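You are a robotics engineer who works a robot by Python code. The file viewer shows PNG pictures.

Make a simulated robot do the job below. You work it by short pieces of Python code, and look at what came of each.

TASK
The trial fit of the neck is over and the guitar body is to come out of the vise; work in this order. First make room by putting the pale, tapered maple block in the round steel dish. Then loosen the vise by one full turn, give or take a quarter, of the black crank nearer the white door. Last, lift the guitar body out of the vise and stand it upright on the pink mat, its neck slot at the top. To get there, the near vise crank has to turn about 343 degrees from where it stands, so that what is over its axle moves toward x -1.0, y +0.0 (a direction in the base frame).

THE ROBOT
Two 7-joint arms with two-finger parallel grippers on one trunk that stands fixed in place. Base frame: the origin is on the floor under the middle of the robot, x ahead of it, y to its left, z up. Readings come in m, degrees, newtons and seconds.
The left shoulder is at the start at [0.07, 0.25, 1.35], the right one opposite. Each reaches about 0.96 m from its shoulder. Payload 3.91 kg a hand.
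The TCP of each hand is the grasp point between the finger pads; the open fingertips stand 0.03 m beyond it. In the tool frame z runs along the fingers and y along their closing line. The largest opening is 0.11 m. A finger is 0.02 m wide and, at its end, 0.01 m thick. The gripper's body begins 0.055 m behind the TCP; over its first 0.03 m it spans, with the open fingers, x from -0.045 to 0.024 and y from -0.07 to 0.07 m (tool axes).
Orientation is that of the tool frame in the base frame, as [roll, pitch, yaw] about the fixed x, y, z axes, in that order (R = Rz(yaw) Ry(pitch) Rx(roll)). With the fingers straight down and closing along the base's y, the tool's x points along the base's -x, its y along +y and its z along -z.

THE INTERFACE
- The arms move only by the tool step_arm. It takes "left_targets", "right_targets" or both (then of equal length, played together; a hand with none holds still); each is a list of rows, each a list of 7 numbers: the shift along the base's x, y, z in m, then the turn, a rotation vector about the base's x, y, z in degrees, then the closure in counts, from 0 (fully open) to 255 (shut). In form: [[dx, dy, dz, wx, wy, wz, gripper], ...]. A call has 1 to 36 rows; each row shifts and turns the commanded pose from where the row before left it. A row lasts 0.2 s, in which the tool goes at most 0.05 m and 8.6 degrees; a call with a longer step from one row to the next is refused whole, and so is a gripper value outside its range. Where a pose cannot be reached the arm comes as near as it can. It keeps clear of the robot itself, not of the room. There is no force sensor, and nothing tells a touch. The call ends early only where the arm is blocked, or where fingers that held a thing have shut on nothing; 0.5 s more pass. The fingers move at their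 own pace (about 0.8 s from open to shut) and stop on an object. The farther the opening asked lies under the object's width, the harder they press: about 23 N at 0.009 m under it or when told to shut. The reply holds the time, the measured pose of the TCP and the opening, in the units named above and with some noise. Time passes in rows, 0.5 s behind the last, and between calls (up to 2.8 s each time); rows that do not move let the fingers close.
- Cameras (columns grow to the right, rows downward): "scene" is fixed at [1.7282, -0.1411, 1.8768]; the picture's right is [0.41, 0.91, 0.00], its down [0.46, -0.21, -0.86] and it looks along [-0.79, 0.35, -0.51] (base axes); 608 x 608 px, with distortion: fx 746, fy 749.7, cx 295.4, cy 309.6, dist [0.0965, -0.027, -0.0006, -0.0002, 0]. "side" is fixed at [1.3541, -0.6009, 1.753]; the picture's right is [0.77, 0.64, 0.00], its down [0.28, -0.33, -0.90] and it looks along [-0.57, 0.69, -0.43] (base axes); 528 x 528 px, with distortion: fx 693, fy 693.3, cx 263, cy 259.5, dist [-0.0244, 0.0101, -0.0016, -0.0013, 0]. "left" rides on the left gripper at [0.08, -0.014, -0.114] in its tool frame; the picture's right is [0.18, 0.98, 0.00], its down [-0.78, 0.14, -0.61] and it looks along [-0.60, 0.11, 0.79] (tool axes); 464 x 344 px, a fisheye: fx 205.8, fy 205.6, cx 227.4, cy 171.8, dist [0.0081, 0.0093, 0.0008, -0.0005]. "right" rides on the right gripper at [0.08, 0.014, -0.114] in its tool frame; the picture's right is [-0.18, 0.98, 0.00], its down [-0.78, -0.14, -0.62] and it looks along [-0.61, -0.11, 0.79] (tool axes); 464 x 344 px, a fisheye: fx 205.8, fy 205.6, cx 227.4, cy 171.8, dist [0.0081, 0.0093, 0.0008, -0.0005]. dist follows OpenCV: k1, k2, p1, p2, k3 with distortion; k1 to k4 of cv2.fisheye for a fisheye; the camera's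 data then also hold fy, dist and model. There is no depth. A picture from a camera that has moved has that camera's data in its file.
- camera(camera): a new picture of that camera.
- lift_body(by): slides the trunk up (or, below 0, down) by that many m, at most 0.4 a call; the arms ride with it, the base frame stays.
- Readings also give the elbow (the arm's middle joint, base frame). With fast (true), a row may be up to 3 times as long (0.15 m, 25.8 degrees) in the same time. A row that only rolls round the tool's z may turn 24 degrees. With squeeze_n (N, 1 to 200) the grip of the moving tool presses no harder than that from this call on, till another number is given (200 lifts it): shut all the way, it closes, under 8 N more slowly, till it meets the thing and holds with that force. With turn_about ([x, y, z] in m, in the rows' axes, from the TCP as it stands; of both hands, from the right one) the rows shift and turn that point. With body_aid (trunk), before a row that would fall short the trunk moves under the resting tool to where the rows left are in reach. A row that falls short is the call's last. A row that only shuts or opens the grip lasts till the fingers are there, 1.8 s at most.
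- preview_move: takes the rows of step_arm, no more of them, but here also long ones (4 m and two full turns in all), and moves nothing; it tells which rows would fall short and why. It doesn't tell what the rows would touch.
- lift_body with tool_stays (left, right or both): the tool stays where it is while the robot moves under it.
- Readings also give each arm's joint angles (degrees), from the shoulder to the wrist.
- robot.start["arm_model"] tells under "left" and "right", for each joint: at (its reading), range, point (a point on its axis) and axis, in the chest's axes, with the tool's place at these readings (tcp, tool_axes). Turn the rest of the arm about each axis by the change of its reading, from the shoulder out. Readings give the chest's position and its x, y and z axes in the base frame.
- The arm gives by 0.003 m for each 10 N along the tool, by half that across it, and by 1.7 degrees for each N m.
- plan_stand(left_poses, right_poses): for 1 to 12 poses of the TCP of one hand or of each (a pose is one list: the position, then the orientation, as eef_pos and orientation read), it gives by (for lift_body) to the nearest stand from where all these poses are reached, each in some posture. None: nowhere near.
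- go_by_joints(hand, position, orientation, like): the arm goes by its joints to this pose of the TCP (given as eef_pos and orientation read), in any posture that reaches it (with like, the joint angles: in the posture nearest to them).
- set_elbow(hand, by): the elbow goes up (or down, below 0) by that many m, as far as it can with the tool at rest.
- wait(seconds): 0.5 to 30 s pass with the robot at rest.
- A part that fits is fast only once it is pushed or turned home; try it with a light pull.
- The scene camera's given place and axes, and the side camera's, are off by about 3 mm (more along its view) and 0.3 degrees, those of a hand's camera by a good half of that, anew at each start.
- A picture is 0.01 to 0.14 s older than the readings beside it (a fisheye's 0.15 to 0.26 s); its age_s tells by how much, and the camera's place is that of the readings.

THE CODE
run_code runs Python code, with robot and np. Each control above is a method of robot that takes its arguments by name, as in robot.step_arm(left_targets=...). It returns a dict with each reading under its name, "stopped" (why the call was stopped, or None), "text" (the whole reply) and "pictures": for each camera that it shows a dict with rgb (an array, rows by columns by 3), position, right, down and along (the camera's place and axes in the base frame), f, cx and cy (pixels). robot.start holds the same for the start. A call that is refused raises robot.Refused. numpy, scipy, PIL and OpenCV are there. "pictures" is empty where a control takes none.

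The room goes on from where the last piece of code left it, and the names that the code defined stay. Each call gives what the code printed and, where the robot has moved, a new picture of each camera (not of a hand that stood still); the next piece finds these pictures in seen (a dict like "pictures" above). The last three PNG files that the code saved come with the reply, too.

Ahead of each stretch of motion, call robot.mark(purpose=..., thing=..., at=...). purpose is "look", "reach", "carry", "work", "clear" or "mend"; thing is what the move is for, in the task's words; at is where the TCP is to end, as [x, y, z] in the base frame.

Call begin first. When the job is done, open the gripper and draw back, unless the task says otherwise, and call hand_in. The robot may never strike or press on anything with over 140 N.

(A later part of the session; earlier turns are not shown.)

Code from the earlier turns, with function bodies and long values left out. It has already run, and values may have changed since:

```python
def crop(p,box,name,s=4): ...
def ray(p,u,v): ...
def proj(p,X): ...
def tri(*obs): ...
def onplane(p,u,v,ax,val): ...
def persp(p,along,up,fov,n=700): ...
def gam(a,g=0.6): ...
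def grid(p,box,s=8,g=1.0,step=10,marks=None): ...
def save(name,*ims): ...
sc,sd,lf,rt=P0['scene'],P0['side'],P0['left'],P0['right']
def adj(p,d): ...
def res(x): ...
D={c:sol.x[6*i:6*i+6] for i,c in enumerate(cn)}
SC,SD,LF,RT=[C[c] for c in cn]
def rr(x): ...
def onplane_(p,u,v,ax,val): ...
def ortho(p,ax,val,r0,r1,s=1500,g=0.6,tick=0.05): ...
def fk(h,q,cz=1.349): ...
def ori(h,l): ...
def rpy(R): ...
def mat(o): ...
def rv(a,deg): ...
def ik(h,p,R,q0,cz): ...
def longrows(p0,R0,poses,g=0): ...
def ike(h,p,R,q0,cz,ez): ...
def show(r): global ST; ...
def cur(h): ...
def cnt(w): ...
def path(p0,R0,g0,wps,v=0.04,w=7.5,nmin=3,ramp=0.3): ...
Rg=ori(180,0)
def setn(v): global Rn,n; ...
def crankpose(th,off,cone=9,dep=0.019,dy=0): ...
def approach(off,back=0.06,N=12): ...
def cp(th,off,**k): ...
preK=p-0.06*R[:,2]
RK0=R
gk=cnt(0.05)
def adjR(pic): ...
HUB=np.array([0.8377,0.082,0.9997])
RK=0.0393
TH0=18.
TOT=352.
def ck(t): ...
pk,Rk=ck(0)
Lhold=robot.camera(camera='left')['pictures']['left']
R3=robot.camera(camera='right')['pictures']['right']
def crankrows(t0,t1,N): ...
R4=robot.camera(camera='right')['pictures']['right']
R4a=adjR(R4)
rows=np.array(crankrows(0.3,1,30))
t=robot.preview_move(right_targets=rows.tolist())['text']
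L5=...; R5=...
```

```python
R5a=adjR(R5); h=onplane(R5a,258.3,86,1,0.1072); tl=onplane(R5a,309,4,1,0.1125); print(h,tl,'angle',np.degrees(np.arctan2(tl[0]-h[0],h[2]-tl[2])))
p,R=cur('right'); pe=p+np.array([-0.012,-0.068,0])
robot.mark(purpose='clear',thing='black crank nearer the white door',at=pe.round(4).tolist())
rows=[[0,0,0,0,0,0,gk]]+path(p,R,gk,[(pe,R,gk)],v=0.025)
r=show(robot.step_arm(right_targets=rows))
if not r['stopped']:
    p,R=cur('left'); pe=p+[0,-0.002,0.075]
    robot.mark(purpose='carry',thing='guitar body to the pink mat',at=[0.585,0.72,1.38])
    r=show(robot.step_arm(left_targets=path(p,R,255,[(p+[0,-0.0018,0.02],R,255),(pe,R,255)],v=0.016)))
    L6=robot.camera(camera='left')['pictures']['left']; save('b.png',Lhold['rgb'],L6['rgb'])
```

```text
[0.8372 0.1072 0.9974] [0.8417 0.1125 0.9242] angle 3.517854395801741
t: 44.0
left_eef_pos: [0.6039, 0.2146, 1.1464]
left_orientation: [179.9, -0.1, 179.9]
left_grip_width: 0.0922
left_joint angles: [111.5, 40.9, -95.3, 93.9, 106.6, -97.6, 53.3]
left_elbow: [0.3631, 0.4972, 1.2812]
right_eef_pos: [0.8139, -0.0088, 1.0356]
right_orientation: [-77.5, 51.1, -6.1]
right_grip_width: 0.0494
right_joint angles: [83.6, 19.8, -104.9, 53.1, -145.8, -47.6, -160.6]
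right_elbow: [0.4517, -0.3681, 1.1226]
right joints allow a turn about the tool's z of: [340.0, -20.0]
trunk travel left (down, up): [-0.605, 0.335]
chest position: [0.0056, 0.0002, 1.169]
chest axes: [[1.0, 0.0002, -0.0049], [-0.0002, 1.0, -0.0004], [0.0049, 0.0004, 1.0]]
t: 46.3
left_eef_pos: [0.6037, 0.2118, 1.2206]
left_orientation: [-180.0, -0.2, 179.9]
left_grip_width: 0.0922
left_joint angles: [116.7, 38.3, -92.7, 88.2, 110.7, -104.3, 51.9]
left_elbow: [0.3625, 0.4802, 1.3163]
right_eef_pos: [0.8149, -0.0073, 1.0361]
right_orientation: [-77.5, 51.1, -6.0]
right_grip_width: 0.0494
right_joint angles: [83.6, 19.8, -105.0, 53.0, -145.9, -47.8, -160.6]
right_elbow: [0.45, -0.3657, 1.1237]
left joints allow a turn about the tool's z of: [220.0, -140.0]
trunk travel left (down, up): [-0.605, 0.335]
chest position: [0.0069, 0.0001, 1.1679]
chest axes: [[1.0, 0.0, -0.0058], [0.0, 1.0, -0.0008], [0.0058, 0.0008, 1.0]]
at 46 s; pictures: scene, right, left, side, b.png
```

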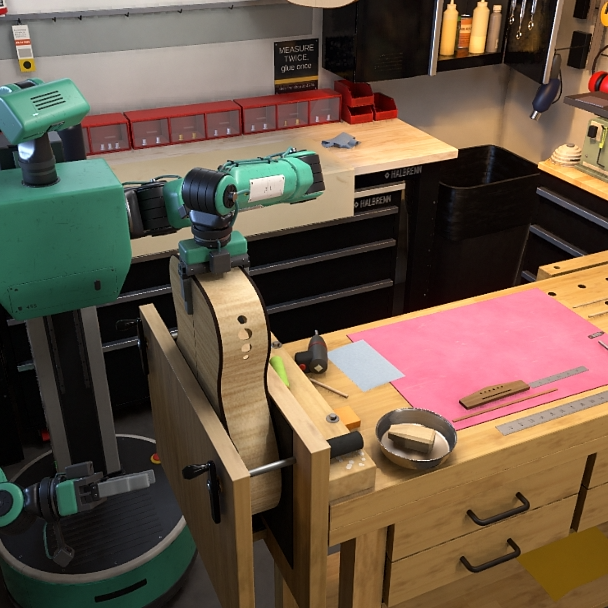

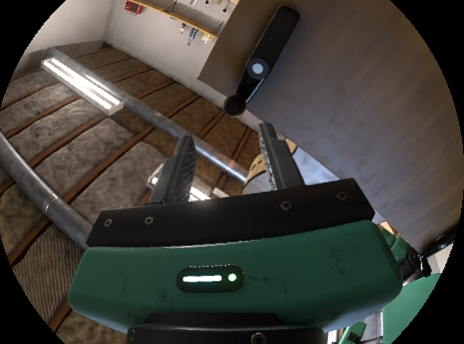

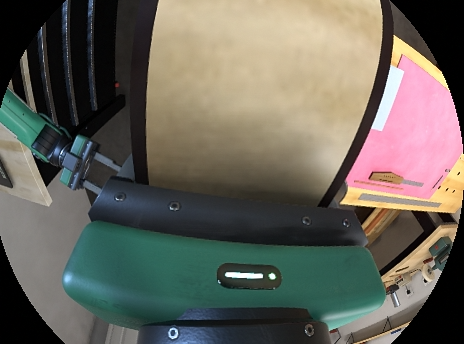

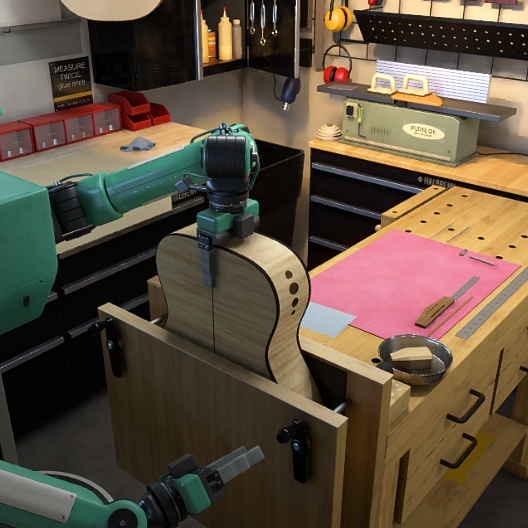

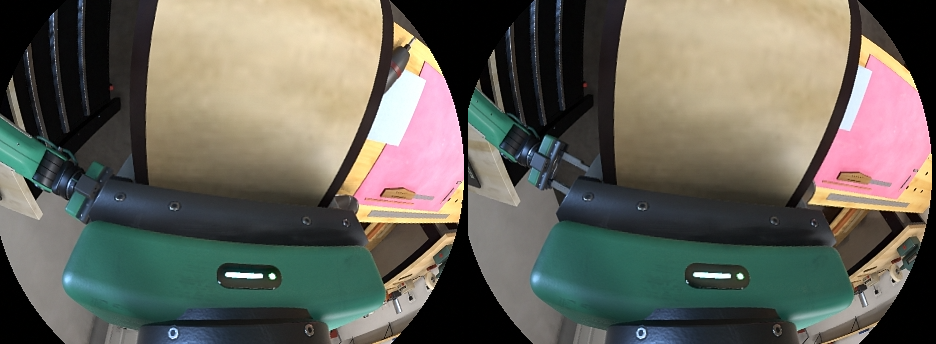

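```python
ht=onplane(SC,35,78,1,0.0); print('head top',ht)
if ht[2]<1.7:
    r=show(robot.lift_body(by=0.325))
    L6=robot.camera(camera='left')['pictures']['left']; save('b.png',Lhold['rgb'],L6['rgb'])
```

```text
head top [0.3511 0.     1.5528]
t: 50.8
left_eef_pos: [0.6035, 0.213, 1.5441]
left_orientation: [-180.0, -0.2, 179.9]
left_grip_width: 0.0922
left_joint angles: [116.8, 38.4, -92.9, 88.5, 110.8, -104.1, 52.0]
left_elbow: [0.3631, 0.4814, 1.6413]
right_eef_pos: [0.8156, -0.0089, 1.3599]
right_orientation: [-77.5, 51.1, -6.0]
right_grip_width: 0.0494
right_joint angles: [83.8, 20.0, -105.4, 53.5, -145.2, -47.7, -161.1]
right_elbow: [0.4481, -0.3682, 1.4483]
trunk travel left (down, up): [-0.93, 0.01]
chest position: [0.0096, 0.0012, 1.4957]
chest axes: [[1.0, 0.0, -0.0061], [0.0, 1.0, -0.0008], [0.0061, 0.0008, 1.0]]
at 51 s; pictures: scene, right, left, side, b.png
```

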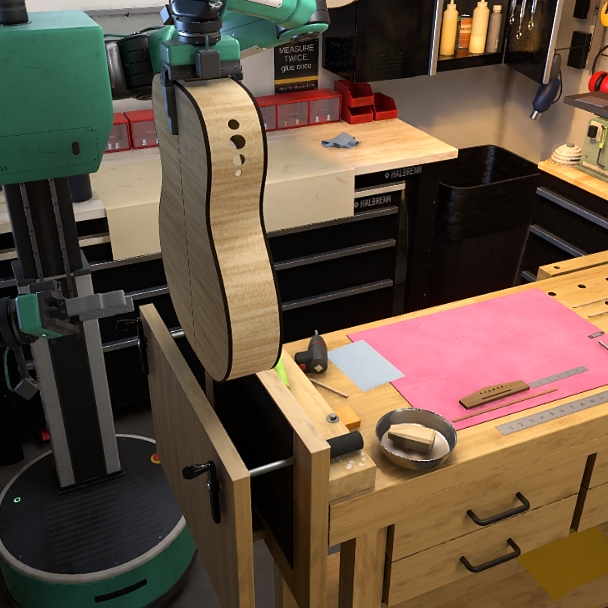

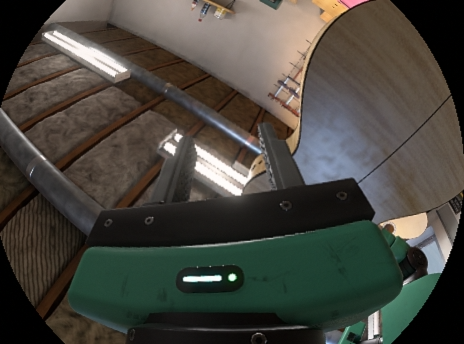

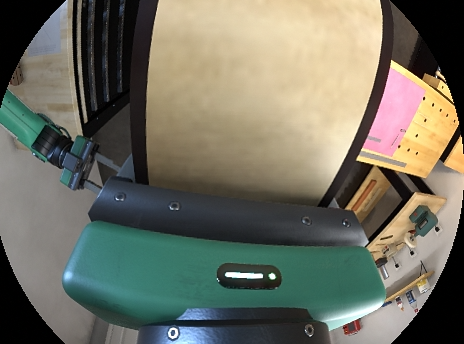

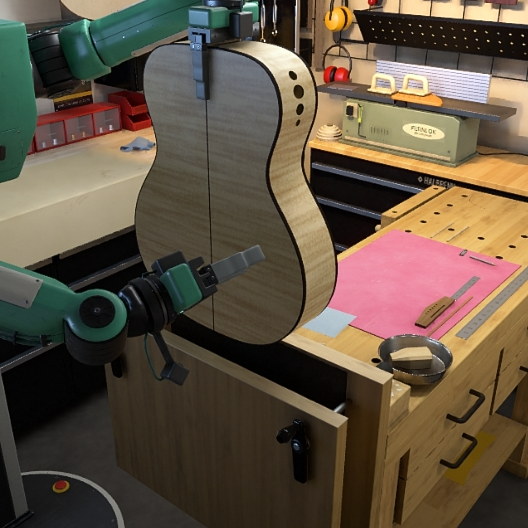

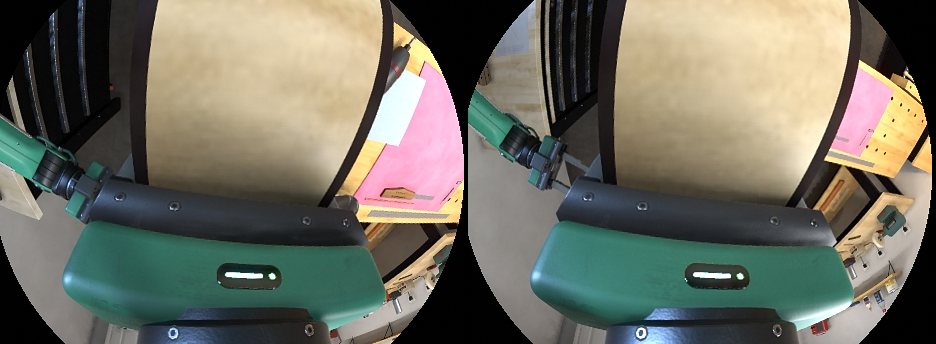

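```python
sdn=adj(seen['side'],D['sd']); scn=adj(seen['scene'],D['sc']); SDlift,SClift=sdn,scn
save('a.png',ortho(sdn,1,0.167,(0.38,0.85),(1.02,1.64),1500,0.6,0.05),ortho(scn,1,0.167,(0.38,0.85),(1.02,1.64),1500,0.6,0.05))
save('b.png',ortho(sdn,1,0.167,(0.48,0.78),(1.04,1.18),4500,0.45,0.02))
save('c.png',grid(sdn,(175,295,300,355),6,0.5),grid(scn,(165,310,290,395),6,0.5))
```

```text
at 51 s; pictures: a.png, b.png, c.png
```

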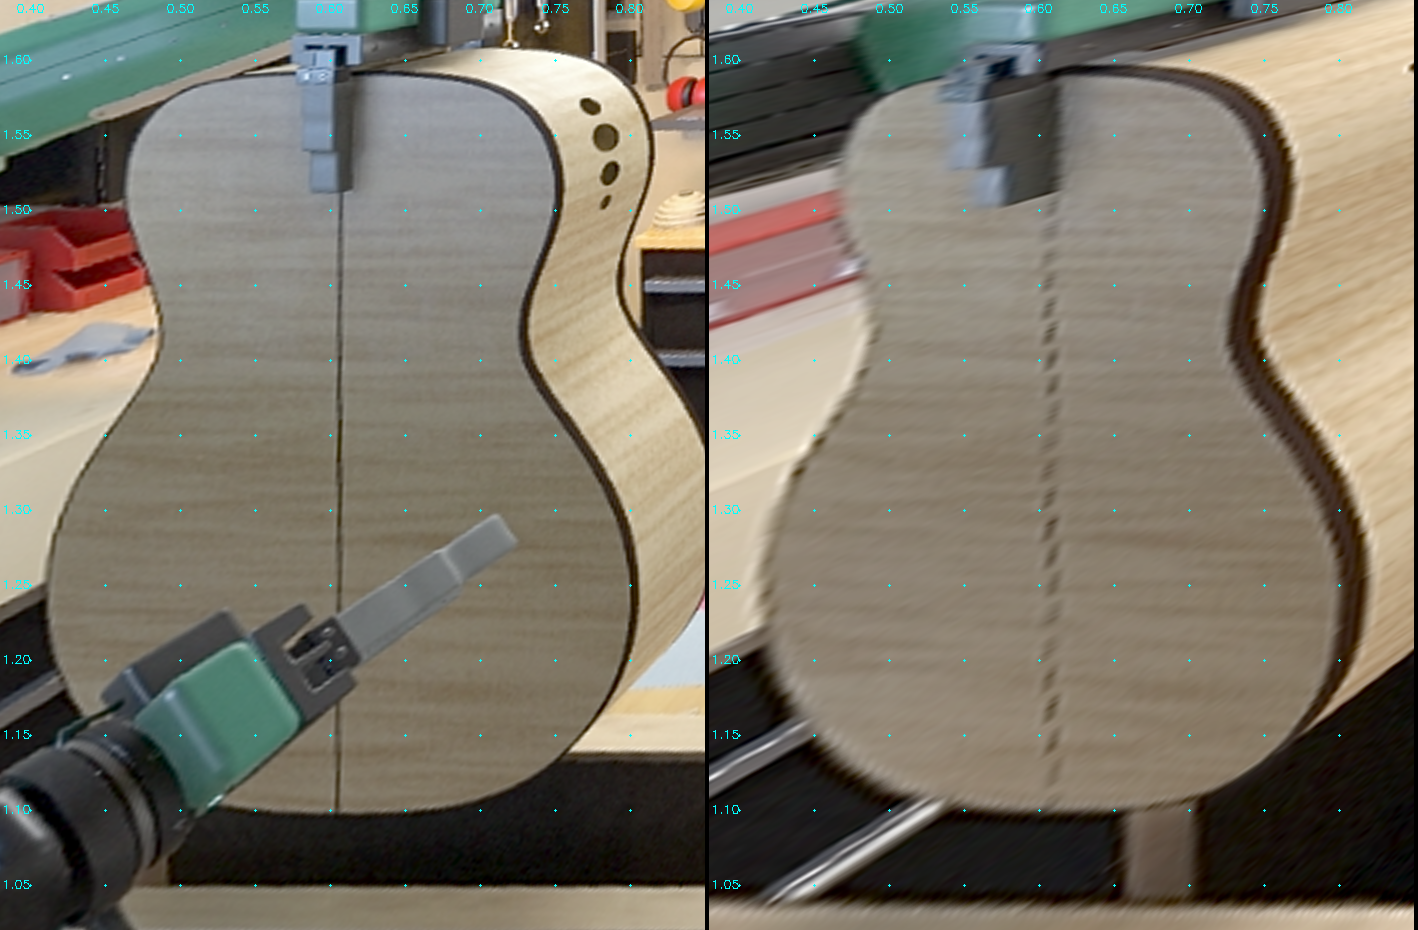

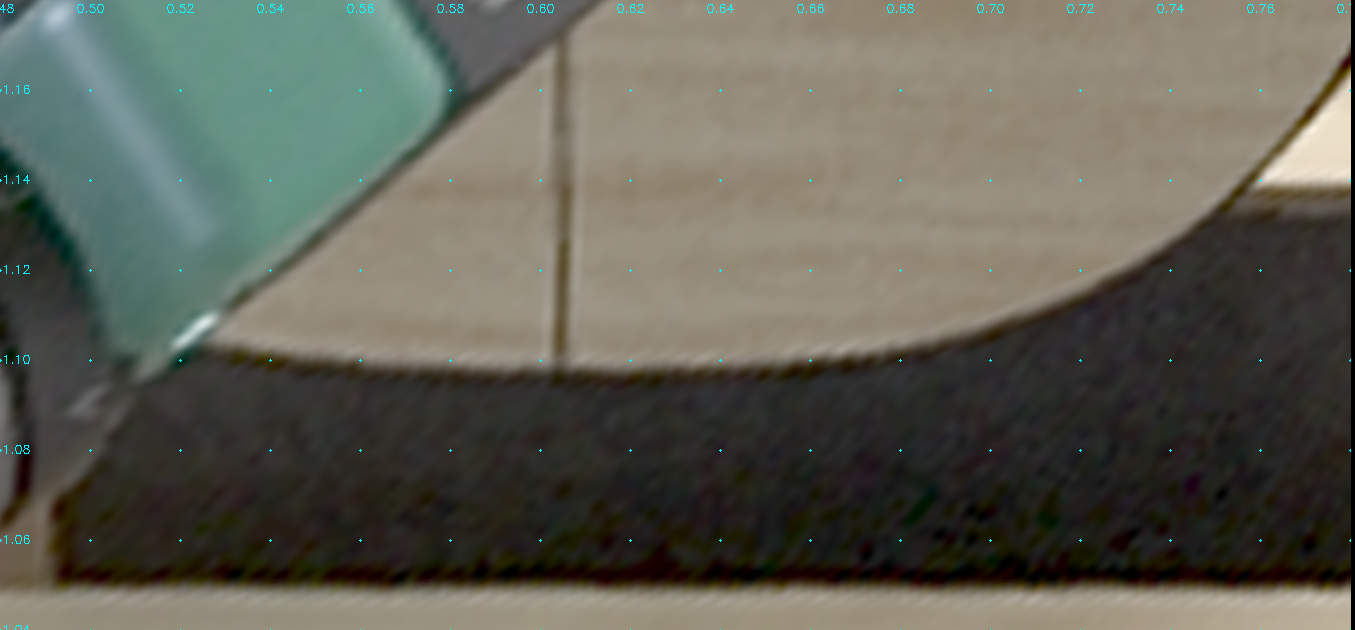

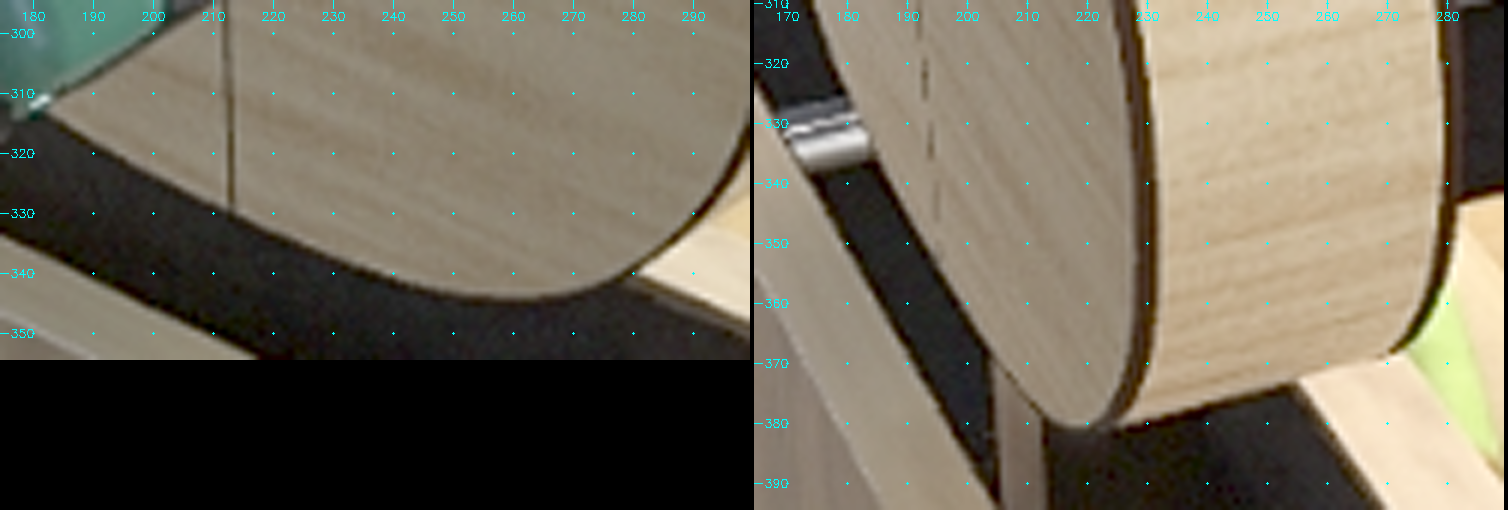

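```python
Gm=np.array([0.608,0.71,1.3755]); p,R=cur('left')
robot.mark(purpose='carry',thing='guitar body to the pink mat',at=Gm.tolist())
rows=path(p,R,255,[([0.604,0.38,1.55],Rg,255),([0.606,0.58,1.505],Rg,255),([0.608,0.70,1.43],Rg,255),([0.608,0.71,1.395],Rg,255),(Gm,Rg,255)],v=0.03,ramp=0.35)
t=robot.preview_move(left_targets=rows)['text']; print(len(rows),t,np.round(rows[-6:],4)[:,:3])
if t.startswith('every'):
    r=show(robot.step_arm(left_targets=rows))
    L6=robot.camera(camera='left')['pictures']['left']; save('b.png',Lhold['rgb'],L6['rgb'])
```

```text
26 every row is in reach [[ 0.0001  0.0111 -0.0149]
 [ 0.      0.0068 -0.0159]
 [ 0.      0.0035 -0.0153]
 [ 0.      0.0003 -0.0114]
 [ 0.      0.     -0.0081]
 [ 0.      0.     -0.0048]]
t: 56.4
left_eef_pos: [0.6104, 0.7112, 1.3798]
left_orientation: [180.0, 0.2, 180.0]
left_grip_width: 0.0922
left_joint angles: [106.7, 65.5, -104.7, 53.3, 95.1, -94.0, -12.9]
left_elbow: [0.2477, 0.6059, 1.543]
right_eef_pos: [0.8139, -0.0078, 1.3617]
right_orientation: [-77.3, 51.2, -6.0]
right_grip_width: 0.0494
right_joint angles: [83.8, 20.0, -105.4, 53.3, -145.2, -47.9, -161.0]
right_elbow: [0.4498, -0.3705, 1.4502]
left joints allow a turn about the tool's z of: [150.0, -180.0]
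trunk travel left (down, up): [-0.93, 0.01]
chest position: [0.0063, 0.0026, 1.4957]
chest axes: [[1.0, 0.0, -0.0046], [0.0, 1.0, -0.0019], [0.0046, 0.0019, 1.0]]
at 56 s; pictures: scene, left, side, b.png
```

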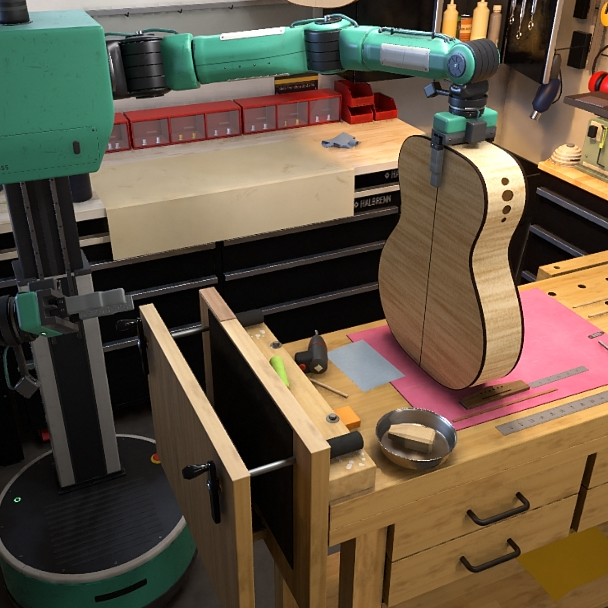

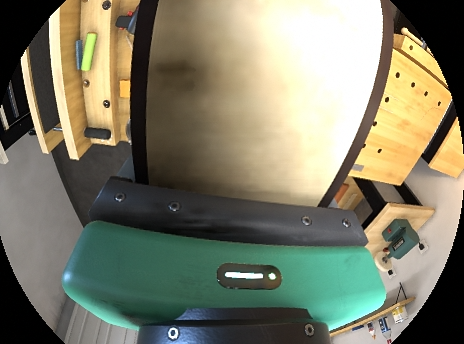

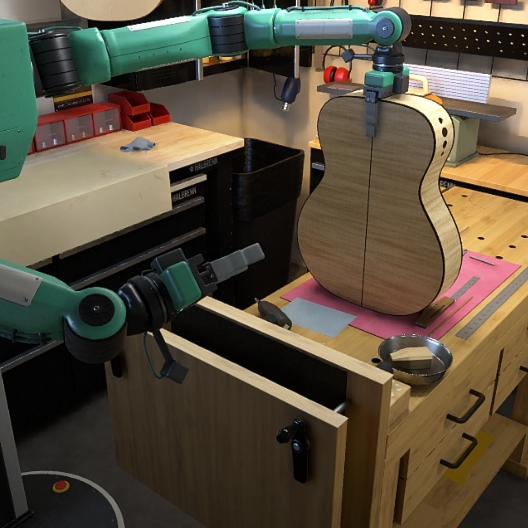

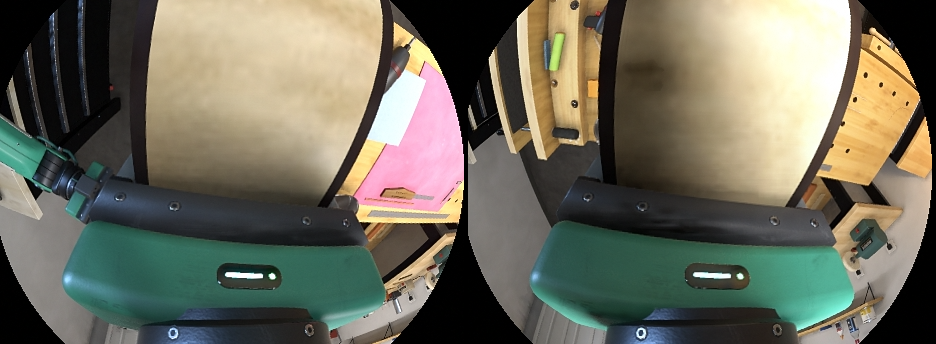

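```python
sdn=adj(seen['side'],D['sd']); scn=adj(seen['scene'],D['sc'])
mk=[[x,0.665,0.9295] for x in (0.56,0.61,0.66)]
save('c.png',grid(sdn,(315,270,460,345),5,0.6,marks=mk),grid(scn,(385,325,540,415),5,0.6,marks=mk))
save('a.png',ortho(sdn,1,0.665,(0.38,0.85),(0.88,1.48),1500,0.7,0.05),ortho(scn,1,0.665,(0.38,0.85),(0.88,1.48),1500,0.7,0.05))
```

```text
at 56 s; pictures: c.png, a.png
```

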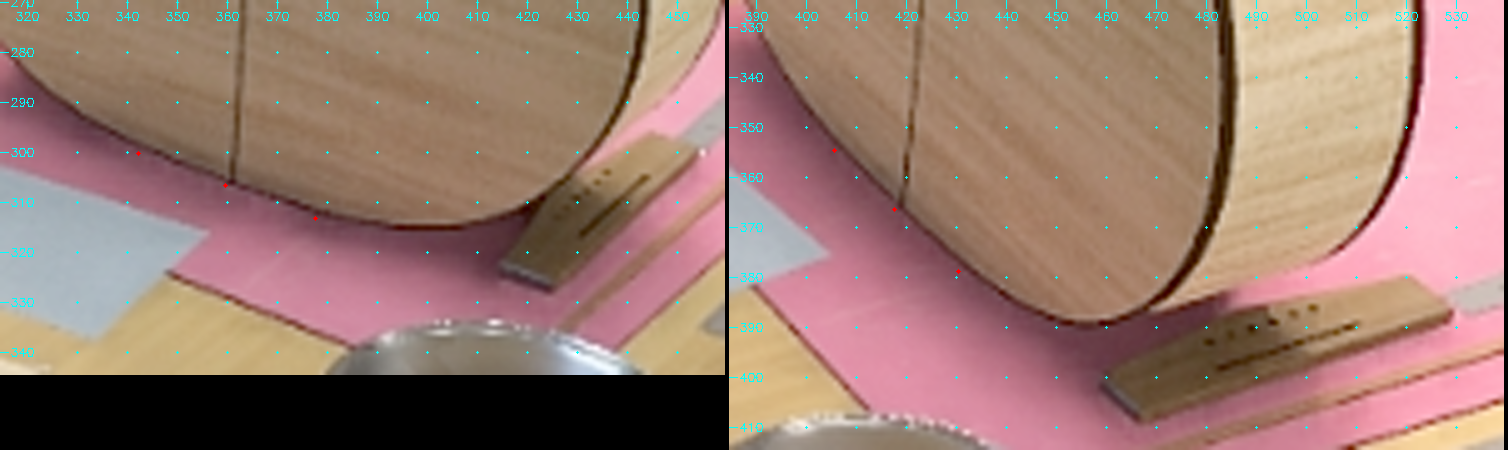

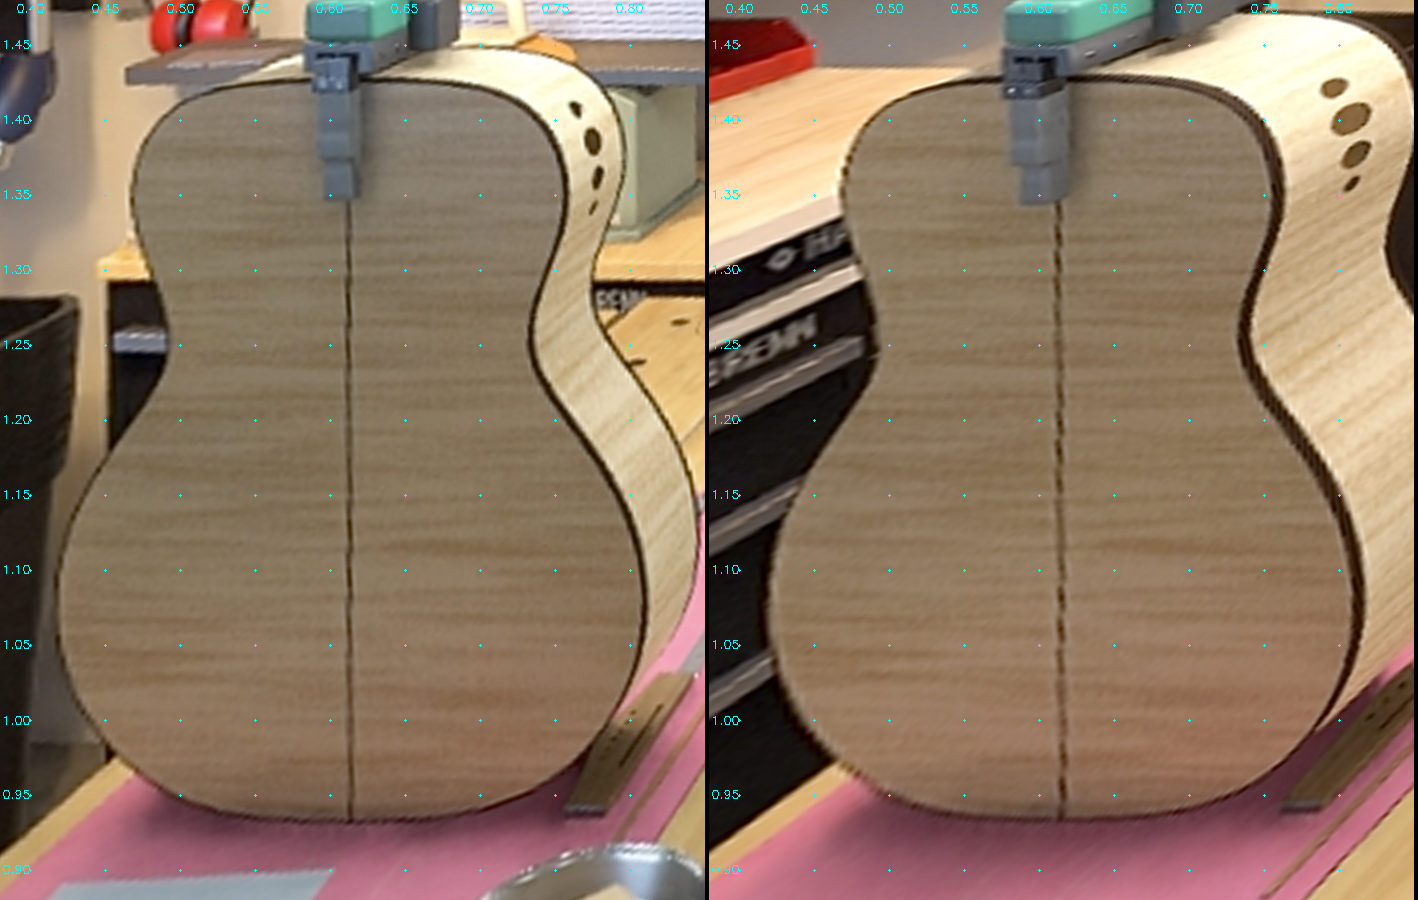

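```python
p,R=cur('left')
robot.mark(purpose='clear',thing='guitar body',at=[0.57,0.69,1.53])
r=show(robot.step_arm(left_targets=[[0,0,0,0,0,0,cnt(0.089)],[0,0,0,0,0,0,0]]))
L7=robot.camera(camera='left')['pictures']['left']; save('b.png',L6['rgb'],L7['rgb'])
```

```text
t: 57.4
left_eef_pos: [0.6093, 0.7106, 1.3768]
left_orientation: [-179.9, 0.1, 180.0]
left_grip_width: 0.1099
left_joint angles: [106.3, 65.5, -104.6, 53.2, 95.2, -93.9, -12.9]
left_elbow: [0.2494, 0.6065, 1.5403]
right_eef_pos: [0.814, -0.008, 1.3602]
right_orientation: [-77.5, 51.1, -6.0]
right_grip_width: 0.0494
right_joint angles: [83.8, 19.8, -105.5, 53.1, -145.2, -47.9, -160.9]
right_elbow: [0.4468, -0.3652, 1.45]
left joints allow a turn about the tool's z of: [150.0, -180.0]
trunk travel left (down, up): [-0.93, 0.01]
chest position: [0.0063, 0.0022, 1.4956]
chest axes: [[1.0, 0.0, -0.0046], [0.0, 1.0, -0.0017], [0.0046, 0.0017, 1.0]]
at 57 s; pictures: scene, left, side, b.png
```

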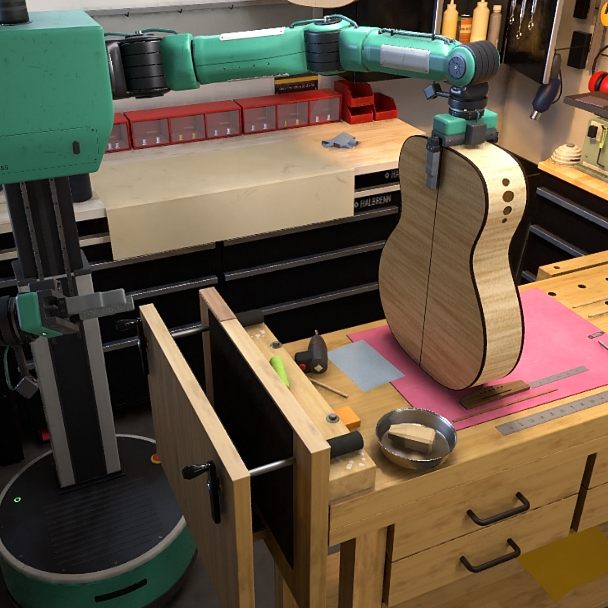

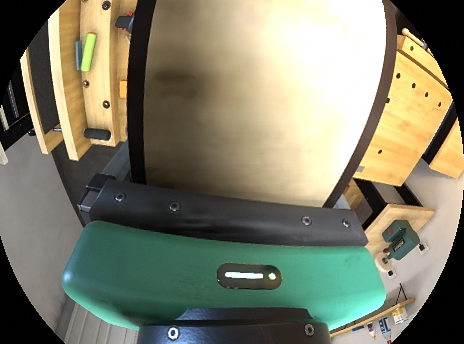

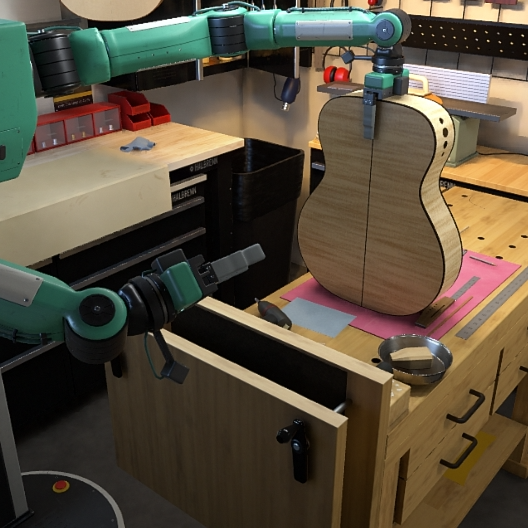

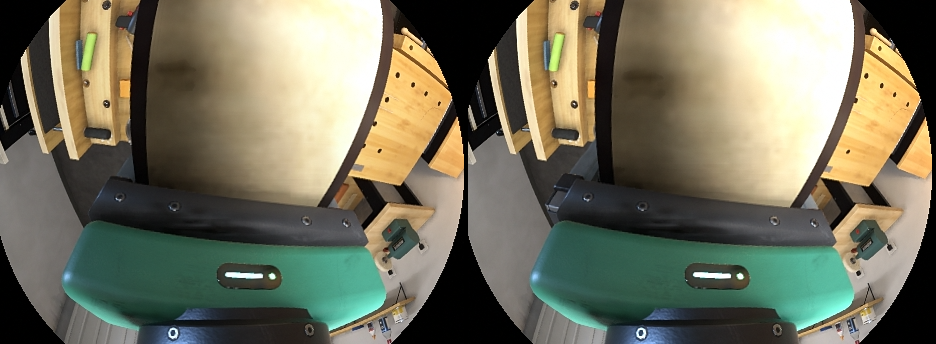

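```python
p,R=cur('left'); pe=np.array([0.55,0.68,1.53])
robot.mark(purpose='clear',thing='guitar body',at=pe.tolist())
rows=path(p,R,0,[(p+[0,0,0.05],R,0),(p+[-0.006,0,0.105],R,0),(pe,R,0)],v=0.028)
t=robot.preview_move(left_targets=rows)['text']; print(len(rows),t)
if t.startswith('every'):
    r=show(robot.step_arm(left_targets=rows))
F1=robot.camera(camera='scene')['pictures']['scene']; F2=robot.camera(camera='side')['pictures']['side']; F3=robot.camera(camera='left')['pictures']['left']
sdn=adj(F2,D['sd'])
save('a.png',grid(sc,(250,290,608,490),2,0.8,50),grid(F1,(250,290,608,490),2,0.8,50))
save('b.png',ortho(SD,1,0.112,(0.77,0.91),(0.9,1.08),3000,0.6,0.02),ortho(sdn,1,0.108,(0.77,0.91),(0.9,1.08),3000,0.6,0.02),grid(F2,(365,320,465,400),6,0.8))
```

```text
8 every row is in reach
t: 59.4
left_eef_pos: [0.5497, 0.6795, 1.5307]
left_orientation: [180.0, 0.2, -179.9]
left_grip_width: 0.1099
left_joint angles: [123.1, 69.3, -100.9, 63.5, 91.2, -112.7, -6.6]
left_elbow: [0.2071, 0.619, 1.5797]
right_eef_pos: [0.8153, -0.0082, 1.3614]
right_orientation: [-77.5, 51.1, -6.1]
right_grip_width: 0.0494
right_joint angles: [83.8, 19.7, -105.5, 52.8, -145.2, -48.0, -160.8]
right_elbow: [0.4521, -0.3697, 1.4472]
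left joints allow a turn about the tool's z of: [160.0, -180.0]
trunk travel left (down, up): [-0.93, 0.01]
chest position: [0.0062, 0.0022, 1.4954]
chest axes: [[1.0, -0.0001, -0.0045], [0.0001, 1.0, -0.0016], [0.0045, 0.0016, 1.0]]
at 59 s; pictures: scene, left, side, a.png, b.png
```

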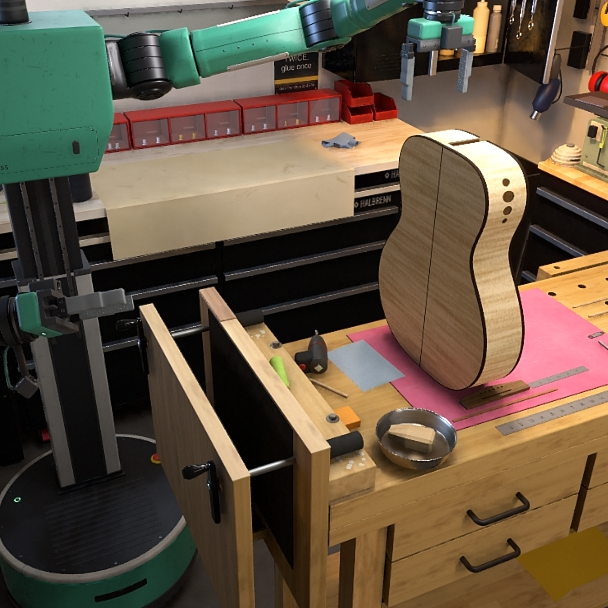

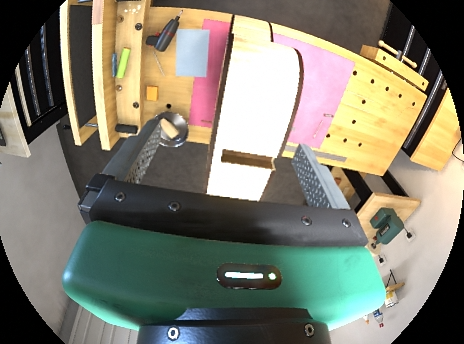

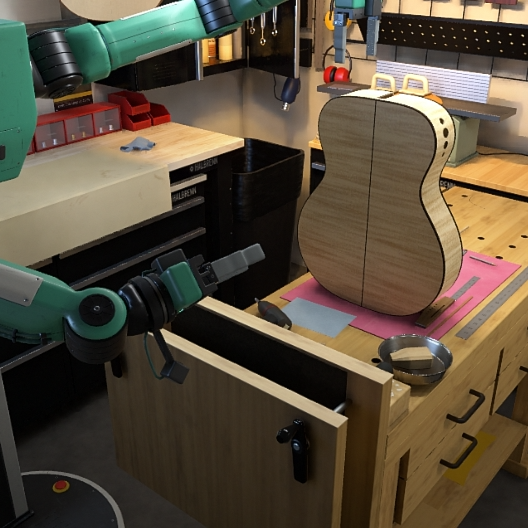

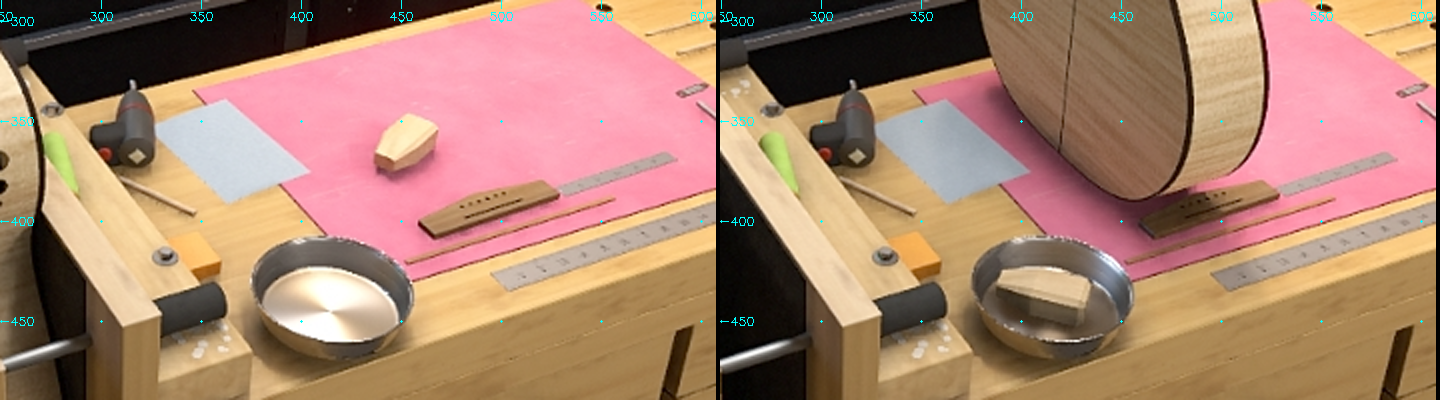

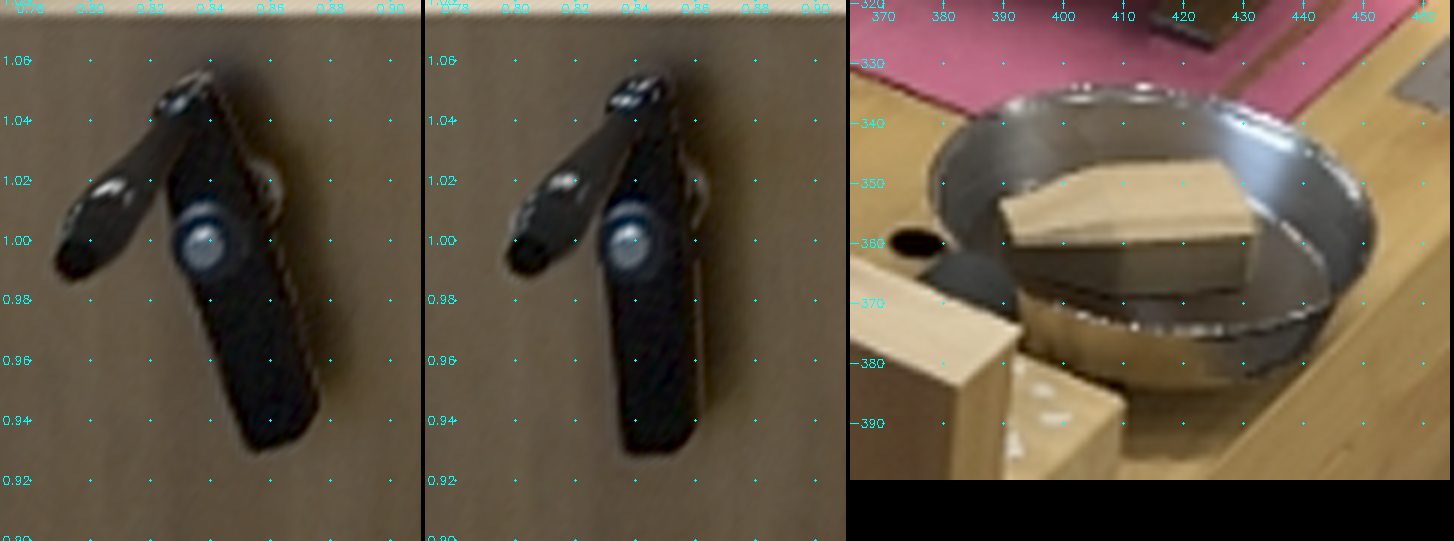

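Request:
hand_in()

```text
Handed in.
```

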